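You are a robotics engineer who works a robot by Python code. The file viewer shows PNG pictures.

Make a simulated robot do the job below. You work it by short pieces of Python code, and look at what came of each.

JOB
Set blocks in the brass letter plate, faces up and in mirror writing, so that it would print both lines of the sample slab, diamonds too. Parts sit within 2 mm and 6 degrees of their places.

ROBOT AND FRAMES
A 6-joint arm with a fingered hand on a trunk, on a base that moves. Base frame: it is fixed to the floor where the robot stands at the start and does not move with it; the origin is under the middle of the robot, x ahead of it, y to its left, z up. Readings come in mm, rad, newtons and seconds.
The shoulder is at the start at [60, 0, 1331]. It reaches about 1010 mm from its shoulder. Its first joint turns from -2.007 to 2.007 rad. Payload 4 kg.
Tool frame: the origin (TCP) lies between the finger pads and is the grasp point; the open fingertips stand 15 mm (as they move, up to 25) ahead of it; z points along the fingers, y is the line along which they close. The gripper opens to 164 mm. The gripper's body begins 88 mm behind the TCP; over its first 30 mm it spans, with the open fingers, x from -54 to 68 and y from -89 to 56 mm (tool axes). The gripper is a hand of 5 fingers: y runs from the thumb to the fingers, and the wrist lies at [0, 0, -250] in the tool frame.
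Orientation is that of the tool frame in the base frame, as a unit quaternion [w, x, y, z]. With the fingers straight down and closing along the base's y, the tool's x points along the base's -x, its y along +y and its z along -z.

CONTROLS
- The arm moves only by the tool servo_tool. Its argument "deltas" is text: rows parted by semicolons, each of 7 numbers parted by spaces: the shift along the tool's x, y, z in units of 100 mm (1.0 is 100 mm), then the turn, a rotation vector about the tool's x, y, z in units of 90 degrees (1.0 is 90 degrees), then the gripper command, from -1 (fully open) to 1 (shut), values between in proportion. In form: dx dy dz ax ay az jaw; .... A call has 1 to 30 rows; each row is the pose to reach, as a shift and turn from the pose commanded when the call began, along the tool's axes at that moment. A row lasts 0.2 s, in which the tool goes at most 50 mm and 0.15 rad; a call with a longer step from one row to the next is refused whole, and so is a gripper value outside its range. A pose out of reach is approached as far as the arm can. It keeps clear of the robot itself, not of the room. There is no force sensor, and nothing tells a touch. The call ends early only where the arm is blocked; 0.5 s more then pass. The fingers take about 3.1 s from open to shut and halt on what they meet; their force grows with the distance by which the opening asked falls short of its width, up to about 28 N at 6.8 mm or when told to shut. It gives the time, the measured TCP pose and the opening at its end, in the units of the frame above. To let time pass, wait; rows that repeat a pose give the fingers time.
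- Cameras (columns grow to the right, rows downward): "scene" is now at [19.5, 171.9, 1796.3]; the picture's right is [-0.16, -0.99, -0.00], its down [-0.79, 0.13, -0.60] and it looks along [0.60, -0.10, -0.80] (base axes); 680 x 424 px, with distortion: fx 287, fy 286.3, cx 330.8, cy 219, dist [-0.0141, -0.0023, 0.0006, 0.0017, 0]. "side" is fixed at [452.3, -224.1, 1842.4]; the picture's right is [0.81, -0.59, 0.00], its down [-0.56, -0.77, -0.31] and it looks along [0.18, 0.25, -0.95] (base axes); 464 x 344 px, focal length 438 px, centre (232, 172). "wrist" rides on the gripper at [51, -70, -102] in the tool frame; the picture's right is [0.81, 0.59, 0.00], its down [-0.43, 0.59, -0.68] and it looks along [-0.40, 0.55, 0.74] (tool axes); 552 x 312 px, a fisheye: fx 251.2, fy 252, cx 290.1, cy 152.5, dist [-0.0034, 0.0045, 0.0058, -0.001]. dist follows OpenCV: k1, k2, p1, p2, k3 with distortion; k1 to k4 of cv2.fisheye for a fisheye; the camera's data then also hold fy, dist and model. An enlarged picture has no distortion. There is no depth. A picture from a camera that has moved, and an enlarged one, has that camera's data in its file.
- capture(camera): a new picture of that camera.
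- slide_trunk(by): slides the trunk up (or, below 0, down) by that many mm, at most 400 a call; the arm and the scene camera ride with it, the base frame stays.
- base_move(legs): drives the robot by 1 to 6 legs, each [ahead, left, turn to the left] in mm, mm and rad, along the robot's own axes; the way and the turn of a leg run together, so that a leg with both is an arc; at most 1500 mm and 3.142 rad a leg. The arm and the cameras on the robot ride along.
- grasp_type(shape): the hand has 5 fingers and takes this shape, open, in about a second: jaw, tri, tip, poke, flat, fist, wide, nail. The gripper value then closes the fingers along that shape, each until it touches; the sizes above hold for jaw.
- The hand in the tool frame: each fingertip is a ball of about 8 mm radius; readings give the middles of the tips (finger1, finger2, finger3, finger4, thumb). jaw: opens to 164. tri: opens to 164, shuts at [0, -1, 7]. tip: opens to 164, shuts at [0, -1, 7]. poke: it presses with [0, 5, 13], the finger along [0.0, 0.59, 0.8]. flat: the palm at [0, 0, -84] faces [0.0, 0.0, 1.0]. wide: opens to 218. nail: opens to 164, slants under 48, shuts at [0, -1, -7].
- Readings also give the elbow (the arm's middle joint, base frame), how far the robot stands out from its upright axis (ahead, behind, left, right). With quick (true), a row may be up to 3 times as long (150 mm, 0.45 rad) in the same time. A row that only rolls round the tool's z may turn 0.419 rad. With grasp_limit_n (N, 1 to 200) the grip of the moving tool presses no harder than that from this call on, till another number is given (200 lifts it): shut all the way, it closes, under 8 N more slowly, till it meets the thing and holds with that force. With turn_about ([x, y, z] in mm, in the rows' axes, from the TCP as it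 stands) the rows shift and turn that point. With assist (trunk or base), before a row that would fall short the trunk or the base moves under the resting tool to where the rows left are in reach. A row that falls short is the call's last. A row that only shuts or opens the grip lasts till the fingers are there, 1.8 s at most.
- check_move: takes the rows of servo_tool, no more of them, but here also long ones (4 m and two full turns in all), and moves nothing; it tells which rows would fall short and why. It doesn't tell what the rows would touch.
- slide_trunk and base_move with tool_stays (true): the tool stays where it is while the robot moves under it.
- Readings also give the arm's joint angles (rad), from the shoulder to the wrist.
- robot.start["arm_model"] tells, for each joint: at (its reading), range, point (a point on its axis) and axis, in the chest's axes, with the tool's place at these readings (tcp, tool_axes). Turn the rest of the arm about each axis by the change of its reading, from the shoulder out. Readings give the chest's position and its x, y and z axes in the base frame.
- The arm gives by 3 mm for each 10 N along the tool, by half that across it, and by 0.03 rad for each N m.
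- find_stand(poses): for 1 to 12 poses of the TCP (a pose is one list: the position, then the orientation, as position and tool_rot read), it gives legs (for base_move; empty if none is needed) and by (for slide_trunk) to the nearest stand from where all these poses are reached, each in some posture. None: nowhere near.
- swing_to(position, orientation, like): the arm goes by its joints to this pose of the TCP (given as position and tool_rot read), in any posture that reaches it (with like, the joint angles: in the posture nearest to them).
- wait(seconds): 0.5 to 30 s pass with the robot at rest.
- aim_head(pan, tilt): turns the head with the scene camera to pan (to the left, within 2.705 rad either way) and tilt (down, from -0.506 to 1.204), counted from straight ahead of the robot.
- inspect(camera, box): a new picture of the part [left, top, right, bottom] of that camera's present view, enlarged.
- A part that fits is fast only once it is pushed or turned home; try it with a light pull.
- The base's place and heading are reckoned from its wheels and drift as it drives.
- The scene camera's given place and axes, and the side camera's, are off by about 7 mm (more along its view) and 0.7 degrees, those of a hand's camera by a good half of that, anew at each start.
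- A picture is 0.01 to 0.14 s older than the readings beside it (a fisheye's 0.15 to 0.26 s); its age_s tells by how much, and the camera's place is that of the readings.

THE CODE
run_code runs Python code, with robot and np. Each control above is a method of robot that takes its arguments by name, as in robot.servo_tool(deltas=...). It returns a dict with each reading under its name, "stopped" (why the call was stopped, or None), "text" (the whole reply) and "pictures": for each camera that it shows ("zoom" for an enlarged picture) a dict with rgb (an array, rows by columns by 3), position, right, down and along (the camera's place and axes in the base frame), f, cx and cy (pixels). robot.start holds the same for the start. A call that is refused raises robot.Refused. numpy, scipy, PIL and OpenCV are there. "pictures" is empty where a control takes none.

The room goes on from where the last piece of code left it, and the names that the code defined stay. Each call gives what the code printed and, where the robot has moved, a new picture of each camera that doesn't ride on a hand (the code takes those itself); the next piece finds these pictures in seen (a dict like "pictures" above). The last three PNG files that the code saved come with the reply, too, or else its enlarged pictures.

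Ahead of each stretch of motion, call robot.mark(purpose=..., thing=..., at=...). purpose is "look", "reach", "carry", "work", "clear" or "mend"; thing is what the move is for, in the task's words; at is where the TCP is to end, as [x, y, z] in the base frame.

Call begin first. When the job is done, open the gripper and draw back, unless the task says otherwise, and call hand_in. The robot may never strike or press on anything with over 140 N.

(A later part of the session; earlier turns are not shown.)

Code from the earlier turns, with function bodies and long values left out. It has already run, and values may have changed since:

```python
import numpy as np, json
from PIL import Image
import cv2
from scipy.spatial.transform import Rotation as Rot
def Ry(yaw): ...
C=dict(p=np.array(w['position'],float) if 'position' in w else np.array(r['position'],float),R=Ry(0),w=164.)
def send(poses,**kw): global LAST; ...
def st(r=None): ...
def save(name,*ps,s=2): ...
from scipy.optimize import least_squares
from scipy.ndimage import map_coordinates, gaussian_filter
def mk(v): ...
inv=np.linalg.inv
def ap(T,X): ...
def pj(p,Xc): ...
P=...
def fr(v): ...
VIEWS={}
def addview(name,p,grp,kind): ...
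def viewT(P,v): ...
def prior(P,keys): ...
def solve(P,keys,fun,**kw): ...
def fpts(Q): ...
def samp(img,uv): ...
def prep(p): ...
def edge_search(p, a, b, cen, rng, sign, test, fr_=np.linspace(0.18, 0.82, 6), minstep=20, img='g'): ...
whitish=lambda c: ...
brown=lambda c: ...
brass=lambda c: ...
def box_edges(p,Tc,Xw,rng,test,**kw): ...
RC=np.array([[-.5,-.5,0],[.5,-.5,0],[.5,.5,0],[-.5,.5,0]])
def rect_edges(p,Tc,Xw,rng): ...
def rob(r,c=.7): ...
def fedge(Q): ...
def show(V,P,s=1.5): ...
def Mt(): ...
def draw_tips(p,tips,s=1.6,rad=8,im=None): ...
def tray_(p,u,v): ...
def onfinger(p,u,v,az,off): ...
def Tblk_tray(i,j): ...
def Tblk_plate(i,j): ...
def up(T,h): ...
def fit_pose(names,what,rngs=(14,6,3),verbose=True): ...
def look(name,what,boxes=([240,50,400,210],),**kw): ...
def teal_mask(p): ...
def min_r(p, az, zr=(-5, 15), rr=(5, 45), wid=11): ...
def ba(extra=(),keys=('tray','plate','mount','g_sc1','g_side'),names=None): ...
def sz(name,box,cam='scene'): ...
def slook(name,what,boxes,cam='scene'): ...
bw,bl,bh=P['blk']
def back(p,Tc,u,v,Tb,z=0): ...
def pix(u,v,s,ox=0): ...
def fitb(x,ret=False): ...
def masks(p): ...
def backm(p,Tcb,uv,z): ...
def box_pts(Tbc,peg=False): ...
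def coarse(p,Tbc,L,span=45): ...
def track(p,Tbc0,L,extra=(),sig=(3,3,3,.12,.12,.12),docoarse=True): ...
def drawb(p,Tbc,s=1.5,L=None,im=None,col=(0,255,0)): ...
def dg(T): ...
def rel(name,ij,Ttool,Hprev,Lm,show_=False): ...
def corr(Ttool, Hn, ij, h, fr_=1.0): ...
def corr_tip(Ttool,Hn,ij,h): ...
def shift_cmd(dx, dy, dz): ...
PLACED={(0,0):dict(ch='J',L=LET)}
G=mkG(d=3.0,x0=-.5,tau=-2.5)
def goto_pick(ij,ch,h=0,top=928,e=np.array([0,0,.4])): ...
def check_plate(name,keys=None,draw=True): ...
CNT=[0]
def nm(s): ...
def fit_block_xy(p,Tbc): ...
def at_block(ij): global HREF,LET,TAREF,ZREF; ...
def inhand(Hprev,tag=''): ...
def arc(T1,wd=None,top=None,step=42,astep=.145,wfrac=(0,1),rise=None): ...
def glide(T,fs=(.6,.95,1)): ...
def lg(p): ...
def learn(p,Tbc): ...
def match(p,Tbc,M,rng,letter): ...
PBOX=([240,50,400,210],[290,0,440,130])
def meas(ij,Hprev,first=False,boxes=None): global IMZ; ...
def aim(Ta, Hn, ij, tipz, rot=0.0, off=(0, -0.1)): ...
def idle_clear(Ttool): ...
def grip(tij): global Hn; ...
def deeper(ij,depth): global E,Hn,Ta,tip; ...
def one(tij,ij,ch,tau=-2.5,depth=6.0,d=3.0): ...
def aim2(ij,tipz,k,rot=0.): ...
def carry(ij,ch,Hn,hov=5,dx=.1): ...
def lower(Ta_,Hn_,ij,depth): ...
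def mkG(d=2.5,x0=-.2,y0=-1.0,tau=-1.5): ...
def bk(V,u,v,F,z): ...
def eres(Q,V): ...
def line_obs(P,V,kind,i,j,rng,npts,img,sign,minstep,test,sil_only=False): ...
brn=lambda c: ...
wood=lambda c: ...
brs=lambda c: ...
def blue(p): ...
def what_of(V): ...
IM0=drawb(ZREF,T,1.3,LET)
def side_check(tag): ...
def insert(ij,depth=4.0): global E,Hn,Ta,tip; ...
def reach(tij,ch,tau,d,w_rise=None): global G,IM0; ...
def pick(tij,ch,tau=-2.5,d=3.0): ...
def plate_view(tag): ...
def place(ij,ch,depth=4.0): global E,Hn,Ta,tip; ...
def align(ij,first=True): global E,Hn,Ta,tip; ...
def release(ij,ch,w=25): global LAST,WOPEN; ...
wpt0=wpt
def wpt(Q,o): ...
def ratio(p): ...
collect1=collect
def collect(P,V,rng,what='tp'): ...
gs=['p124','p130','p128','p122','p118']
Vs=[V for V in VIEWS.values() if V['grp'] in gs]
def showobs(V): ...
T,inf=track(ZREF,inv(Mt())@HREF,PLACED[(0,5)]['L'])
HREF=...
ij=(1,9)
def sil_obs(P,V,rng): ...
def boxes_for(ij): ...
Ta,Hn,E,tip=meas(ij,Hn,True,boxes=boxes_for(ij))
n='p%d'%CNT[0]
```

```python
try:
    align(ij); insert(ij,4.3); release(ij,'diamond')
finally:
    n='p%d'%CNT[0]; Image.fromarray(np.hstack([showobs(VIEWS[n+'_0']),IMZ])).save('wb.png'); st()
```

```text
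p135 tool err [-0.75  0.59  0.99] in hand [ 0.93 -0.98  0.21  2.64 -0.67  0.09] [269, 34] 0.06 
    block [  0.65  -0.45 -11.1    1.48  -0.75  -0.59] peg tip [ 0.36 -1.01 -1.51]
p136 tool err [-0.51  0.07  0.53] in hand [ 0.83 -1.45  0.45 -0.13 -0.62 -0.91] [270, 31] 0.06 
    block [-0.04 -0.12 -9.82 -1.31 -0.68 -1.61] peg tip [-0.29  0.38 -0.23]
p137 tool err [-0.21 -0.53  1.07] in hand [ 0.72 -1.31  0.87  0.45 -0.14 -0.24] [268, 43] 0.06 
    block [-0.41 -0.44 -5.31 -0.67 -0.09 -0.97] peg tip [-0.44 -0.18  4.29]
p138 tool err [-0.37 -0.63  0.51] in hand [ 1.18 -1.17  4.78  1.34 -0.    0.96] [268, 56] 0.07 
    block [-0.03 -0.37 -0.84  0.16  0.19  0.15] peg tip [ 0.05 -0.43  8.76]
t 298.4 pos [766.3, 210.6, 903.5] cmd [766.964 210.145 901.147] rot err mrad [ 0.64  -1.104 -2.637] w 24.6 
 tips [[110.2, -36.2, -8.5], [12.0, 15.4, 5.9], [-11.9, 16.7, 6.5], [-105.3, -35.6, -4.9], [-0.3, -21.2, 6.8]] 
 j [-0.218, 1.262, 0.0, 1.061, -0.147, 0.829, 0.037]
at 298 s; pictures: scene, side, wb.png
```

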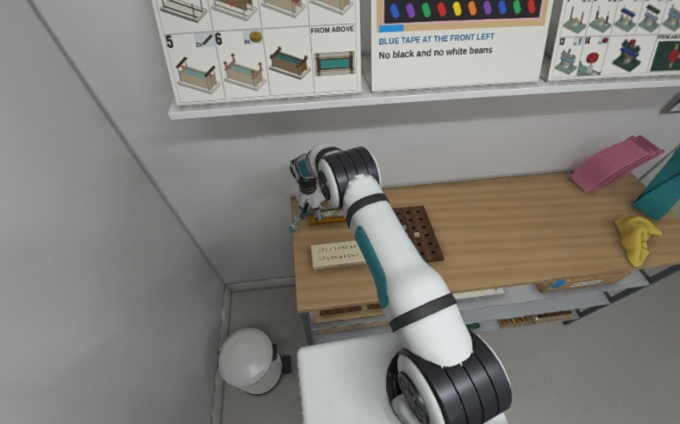

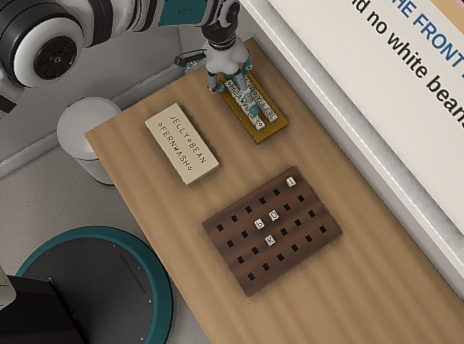

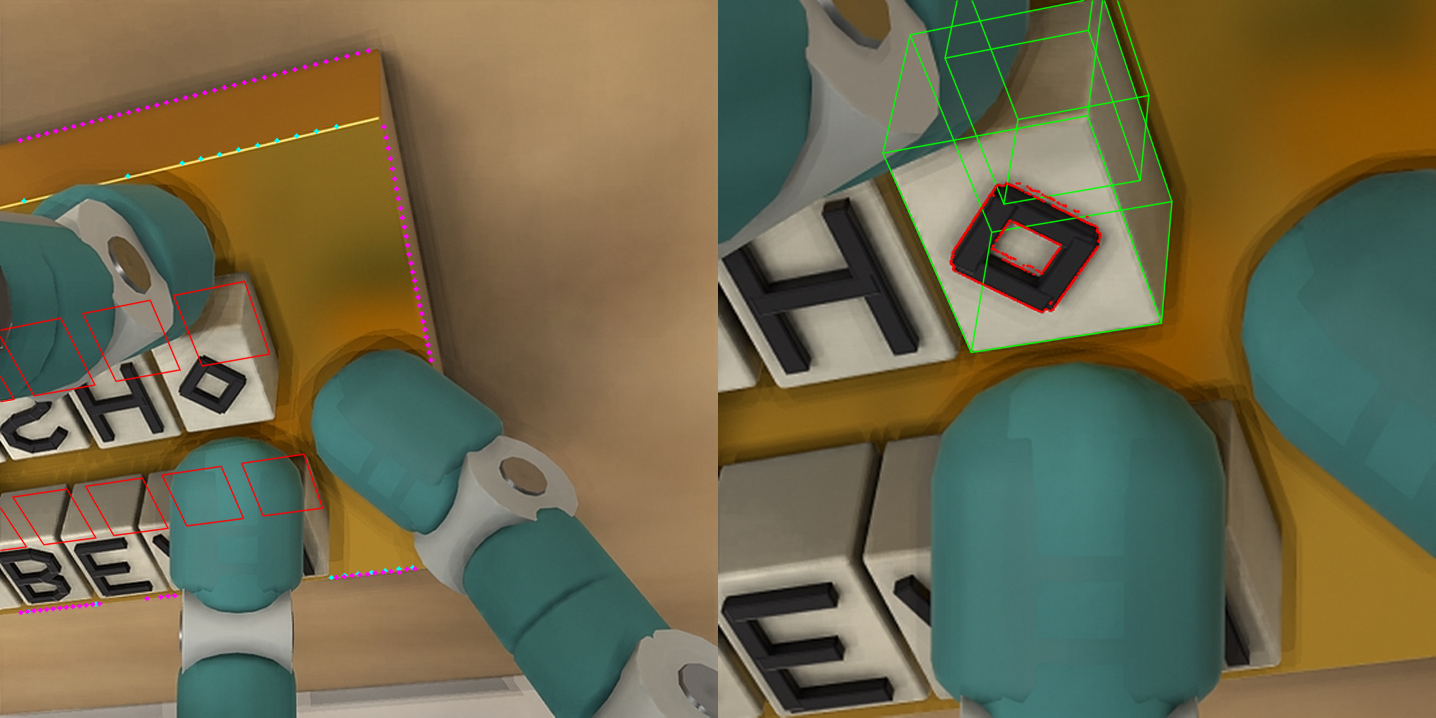

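```python
end=np.array([560.,-130,1010])
robot.mark(purpose='clear',thing='brass letter plate',at=end.tolist())
p0=C['p'].copy(); Rf=Ry(np.radians(-76)); rows=[(p0+[0,0,h],C['R'],25) for h in (5,16,36)]
rv=Rot.from_matrix(C['R'].T@Rf).as_rotvec(); s0=p0+[0,0,36]
w_=np.r_[.35,.7,np.ones(9),.6,.2]; ts=np.cumsum(w_)/w_.sum()
for k,f in enumerate(ts):
    q=s0+(end-s0)*f; q[2]=s0[2]+(end[2]-s0[2])*(1-(1-(k+1)/len(ts))**2)
    rows.append((q,C['R']@Rot.from_rotvec(rv*f).as_matrix(),25+(164-25)*min(1,(k+1)/11)))
r=send(rows); st()
Vs=slook('fin','p',[[300,195,366,236],[326,198,362,221],[303,199,339,222]])
Vd=[dict(p=sz('find%d'%k,b,'side'),grp='side',kind='fix') for k,b in enumerate([[215,62,292,119],[220,85,297,142]])]
def top_pts(Tbc):
    M=box_pts(Tbc); return M
def meas_block(ij):
    T0=up(Tblk_plate(*ij),.65); x=np.zeros(6); L_=PLACED[ij]['L']
    cams=[(V['p'],inv(viewT(P,V))) for V in Vs[1:]+Vd]
    for rng in (3,2,2):
        obs=[]
        for p,Ti in cams:
            T=Ti@T0@mk(x); obs.append((p,Ti,*match_far(p,T,L_,rng)))
        f=lambda x: np.r_[np.concatenate([rob(((pj(p,ap(Ti@T0@mk(x),X))-e)*n).sum(1),.7)*.4 for p,Ti,X,e,n in obs if len(X)]),x/[2,2,3,.06,.06,.15]]
        x=least_squares(f,x,x_scale=[1,1,1,.05,.05,.05]).x
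    return np.r_[x[:3],np.degrees(x[3:])],sum(len(o[2]) for o in obs)
def match_far(p,Tbc,M,rng):
    prep(p); g=p['g']; X=M['X'].copy(); uv=pj(p,ap(Tbc,X)); t=pj(p,ap(Tbc,X+.1*M['T']))-uv; t/=np.linalg.norm(t,axis=1,keepdims=True)
    c=inv(Tbc)[:3,3]; X[:,2]=np.where(M['N']@c>0,0,-1.); uv=pj(p,ap(Tbc,X))
    n=np.c_[t[:,1],-t[:,0]]; n*=np.sign(((pj(p,ap(Tbc,X+.1*M['N']))-uv)*n).sum(1))[:,None]
    s=np.arange(-rng-2,rng+2.01,.25); pr=samp(g,uv[:,None]+s[None,:,None]*n[:,None]); d=pr[:,8:]-pr[:,:-8]; ss=s[4:-4]; k=d.argmax(1); m=d.max(1)
    w=np.clip(d-.5*m[:,None],0,None)*(abs(np.arange(len(ss))[None]-k[:,None])<=4); e=uv+n*((w@ss)/(w.sum(1)+1e-9))[:,None]
    ok=(m>30)&(k>0)&(k<len(ss)-1)&(e>6).all(1)&(e<np.array(g.shape[::-1])-7).all(1)
    return X[ok],e[ok],n[ok]
for ij in sorted(PLACED): v,k=meas_block(ij); print(ij,PLACED[ij]['ch'].ljust(8),v.round(1),k)
ims=[]
for V in Vs[1:]:
    im=cv2.resize(V['p']['rgb'],None,fx=1.3,fy=1.3,interpolation=cv2.INTER_CUBIC).copy()
    for ij in PLACED:
        uv=(pj(V['p'],ap(inv(viewT(P,V))@up(Tblk_plate(*ij),.65),RC*[bw,bl,0]))+.5)*1.3-.5
        cv2.polylines(im,[(uv*16).astype(np.int32)],True,(255,0,0),1,cv2.LINE_AA,4)
    ims.append(im)
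Image.fromarray(np.vstack(ims)).save('sc.png')
a=sz('finA',[303,197,362,227])['rgb']; b=sz('finB',[306,236,372,274])['rgb']
Image.fromarray(np.vstack([a[:,::-1],b])).resize((1020,1269),Image.LANCZOS).save('cmp.png')
o,Vq=side_check('fin_'); save('sd',Vq[0]['p'],s=2)
```

```text
t 302.9 pos [558.7, -129.9, 1012.9] cmd [ 560. -130. 1010.] rot err mrad [-3.153  2.463  3.838] w 161.1 
 tips [[112.8, -37.2, -11.0], [53.1, 73.4, 5.5], [-52.9, 72.0, 5.6], [-113.0, -37.2, -11.0], [-0.1, -88.8, 7.2]] 
 j [0.45, 0.674, 0.0, 1.895, -0.007, 0.571, -0.689]
fin 506 0.09229916408181282 [-0.417  1.666 23.227 -0.002  0.003  0.008]
(0, 0) J        [-0.2  0.1 -0.6 -0.2  1.7 -0.5] 615
(0, 1) E        [-0.6  0.1 -0.2  1.1 -1.5 -0.1] 865
(0, 2) L        [-0.5 -0.1 -0.4  1.  -2.6 -0.3] 1033
(0, 3) L        [-0.5 -0.3 -0.5  0.5 -2.2 -1.7] 1050
(0, 4) Y        [-0.8 -0.8 -1.2  2.1 -1.   0.1] 1033
(0, 5) diamond  [-0.3 -0.5 -0.9  1.5  0.4 -0.3] 1222
(0, 6) B        [-0.4 -0.6 -0.6  1.2 -1.2 -0.3] 1135
(0, 7) E        [-0.6 -0.1 -0.3  1.2 -2.1  0. ] 860
(0, 8) A        [-1.1 -1.  -1.5  1.2 -0.9 -0. ] 509
(0, 9) N        [-1.1 -1.6 -2.1  0.5 -0.3 -0.5] 637
(1, 0) diamond  [-0.4 -0.2 -0.8  1.6 -0.  -0.8] 596
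(1, 1) F        [-0.4 -0.7 -0.7  1.3 -0.5  0.5] 652
(1, 2) E        [-0.3 -0.4 -0.7  1.2 -0.5  0. ] 1068
(1, 3) R        [-0.7 -0.8 -0.9  1.6  0.2 -0.3] 1140
(1, 4) N        [-0.6 -0.8 -1.4  1.  -0.1  0.2] 1205
(1, 5) W        [-0.4 -0.8 -1.4  2.4  0.8  0.2] 1097
(1, 6) A        [-0.4 -0.9 -1.4  1.  -0.7 -0.9] 1519
(1, 7) S        [-0.5 -0.8 -0.9  1.1 -0.2 -0. ] 1178
(1, 8) H        [-0.6 -0.5 -1.3  1.5 -0.4 -1.3] 963
(1, 9) diamond  [-0.6 -1.1 -1.4  0.9  1.1 -0.6] 618
tray moved by [-0.24 -0.23] turned deg 0.04 608
plate moved by [-0.3  -0.06] turned deg -0.01 448
at 303 s; pictures: scene, side, sc.png, cmp.png, sd.png
```

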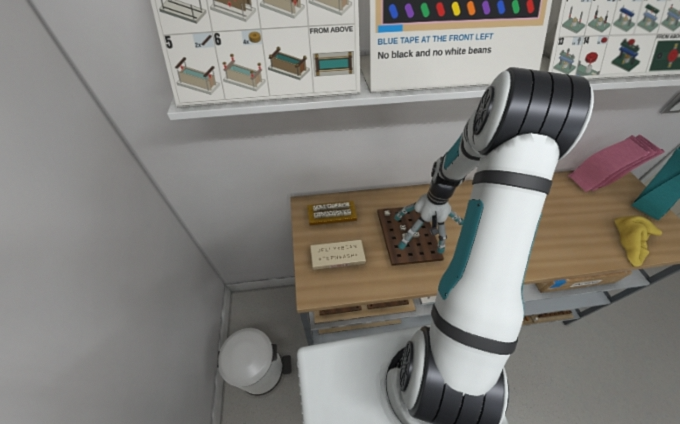

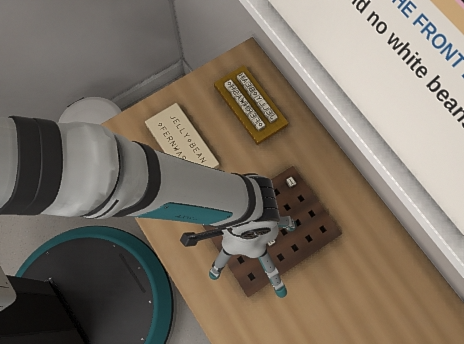

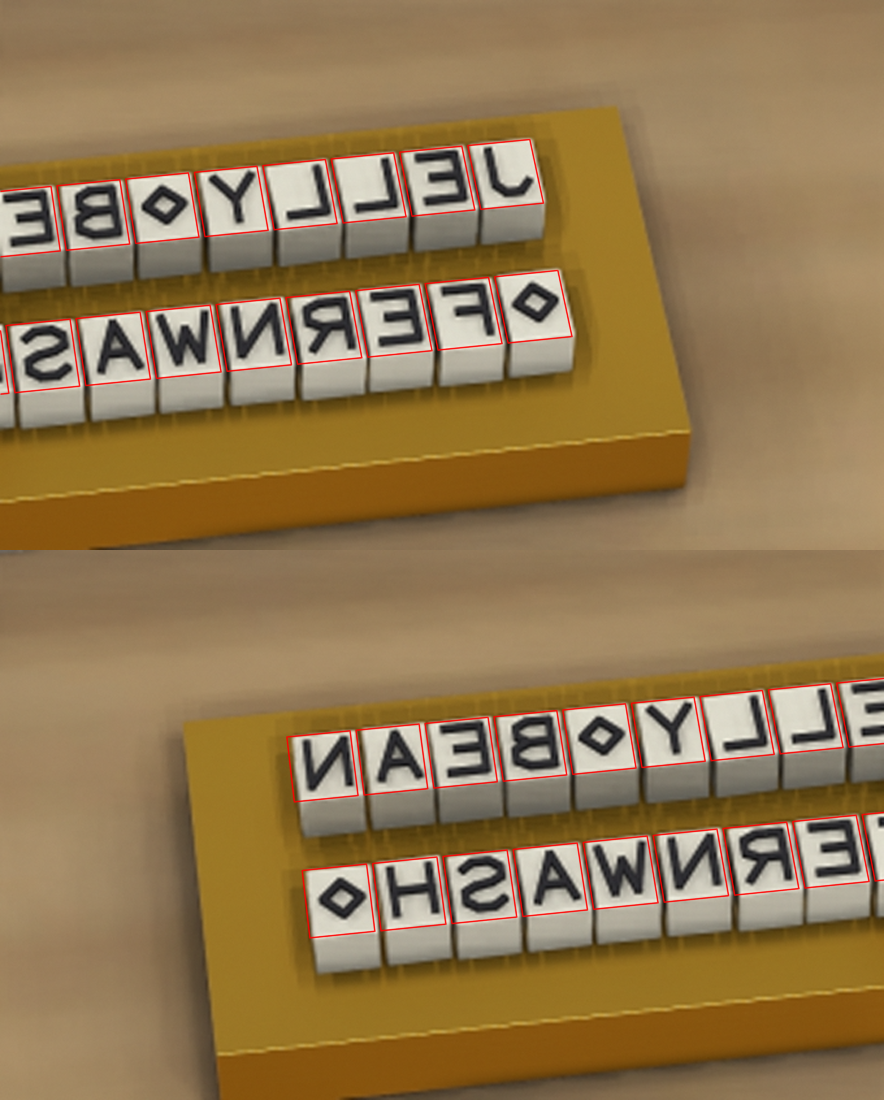

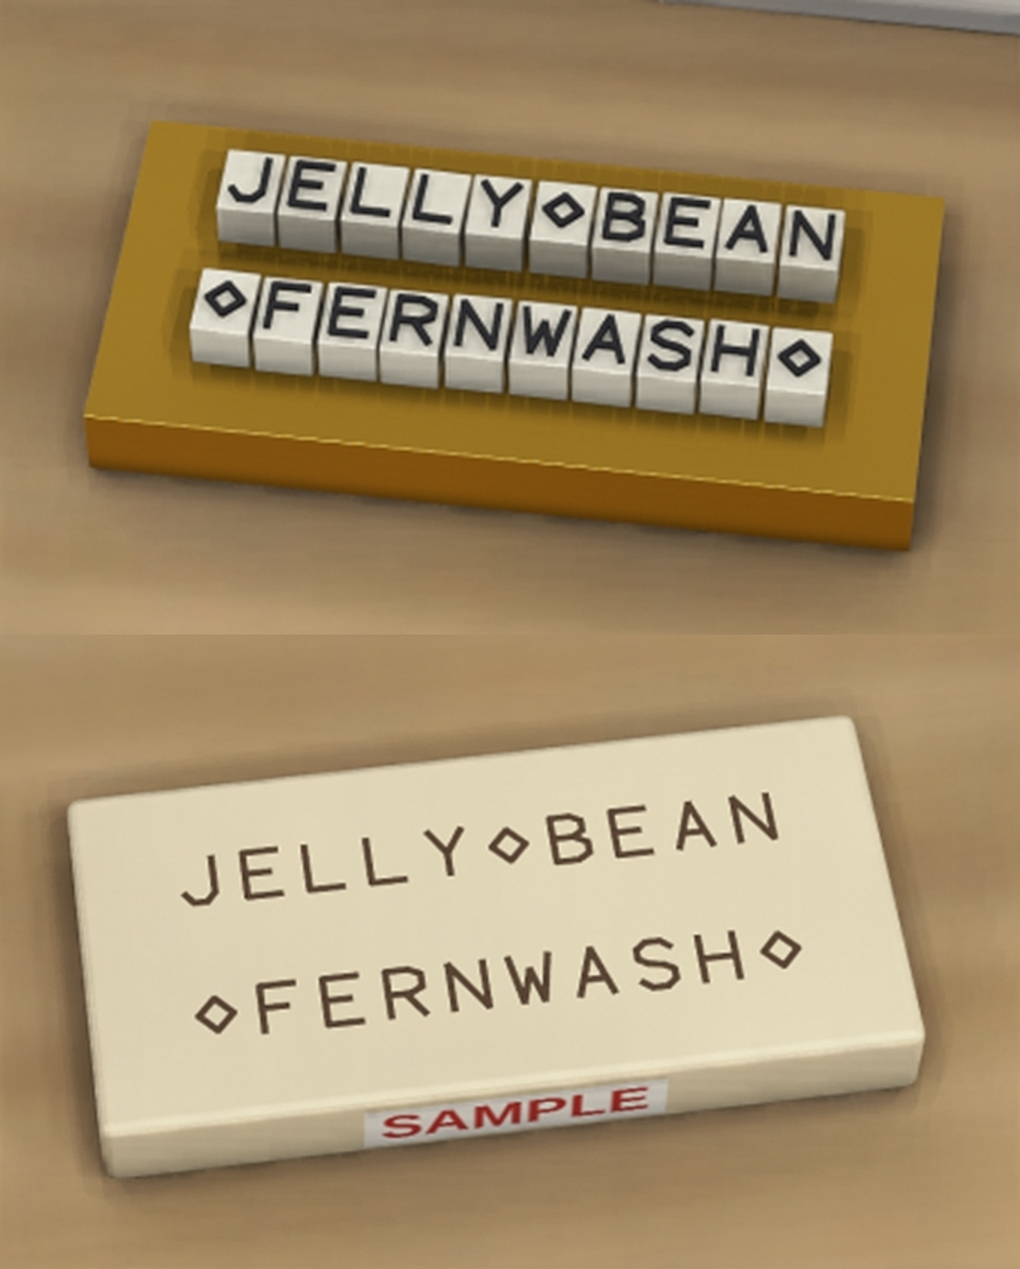

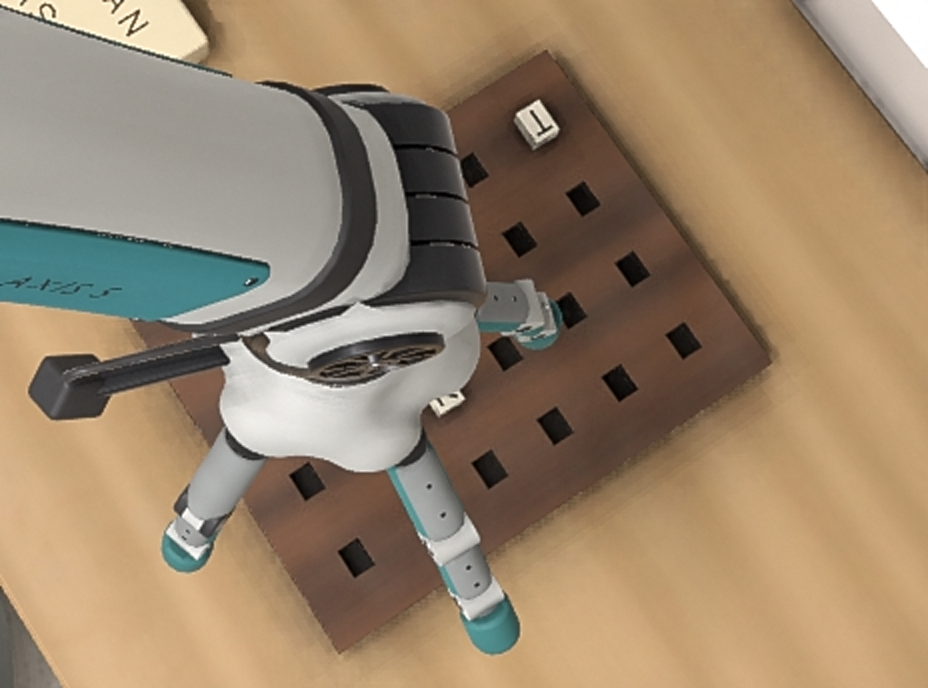

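```python
ims=[]
for V in Vd:
    im=cv2.resize(V['p']['rgb'],None,fx=1.8,fy=1.8,interpolation=cv2.INTER_CUBIC).copy()
    for ij in PLACED:
        uv=(pj(V['p'],ap(inv(viewT(P,V))@up(Tblk_plate(*ij),.65),RC*[bw,bl,0]))+.5)*1.8-.5
        cv2.polylines(im,[(uv*16).astype(np.int32)],True,(255,0,0),1,cv2.LINE_AA,4)
    ims.append(im)
Image.fromarray(np.hstack(ims)).save('sd.png')
# per camera: how far each letter lies, in the plane of the faces, from its place
for name,VV in (('side',Vd),('scene',Vs[1:])):
    out=[]
    for ij in sorted(PLACED):
        T0=up(Tblk_plate(*ij),.65); x=np.zeros(3); cams=[(V['p'],inv(viewT(P,V))) for V in VV]; m=lambda x:mk([x[0],x[1],0,0,0,x[2]])
        for rng in (3,2,2):
            obs=[(p,Ti,*match_far(p,Ti@T0@m(x),PLACED[ij]['L'],rng)) for p,Ti in cams]
            x=least_squares(lambda x:np.concatenate([rob(((pj(p,ap(Ti@T0@m(x),X))-e)*n).sum(1),.7) for p,Ti,X,e,n in obs if len(X)]),x,x_scale=[1,1,.05]).x
        out.append([x[0],x[1],np.degrees(x[2])])
    out=np.array(out); print(name,'largest offset mm',np.hypot(*out[:,:2].T).max().round(2),'largest turn deg',abs(out[:,2]).max().round(1),'far N',out[9].round(2))
```

```text
side largest offset mm 0.54 largest turn deg 2.0 far N [-0.    0.04 -0.22]
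scene largest offset mm 1.21 largest turn deg 2.1 far N [-1.12  0.   -0.11]
at 303 s; pictures: sd.png
```

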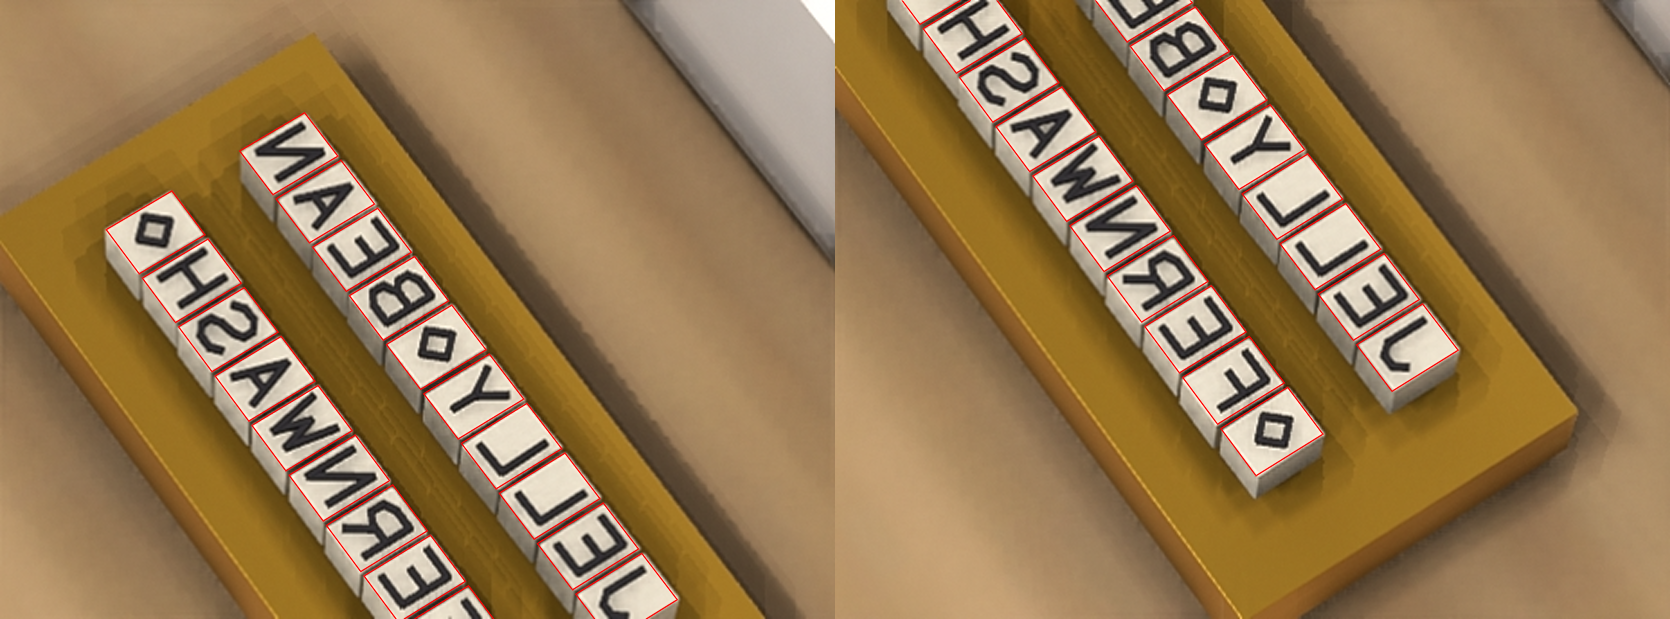

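Request:
hand_in()

```text
Handed in.
```

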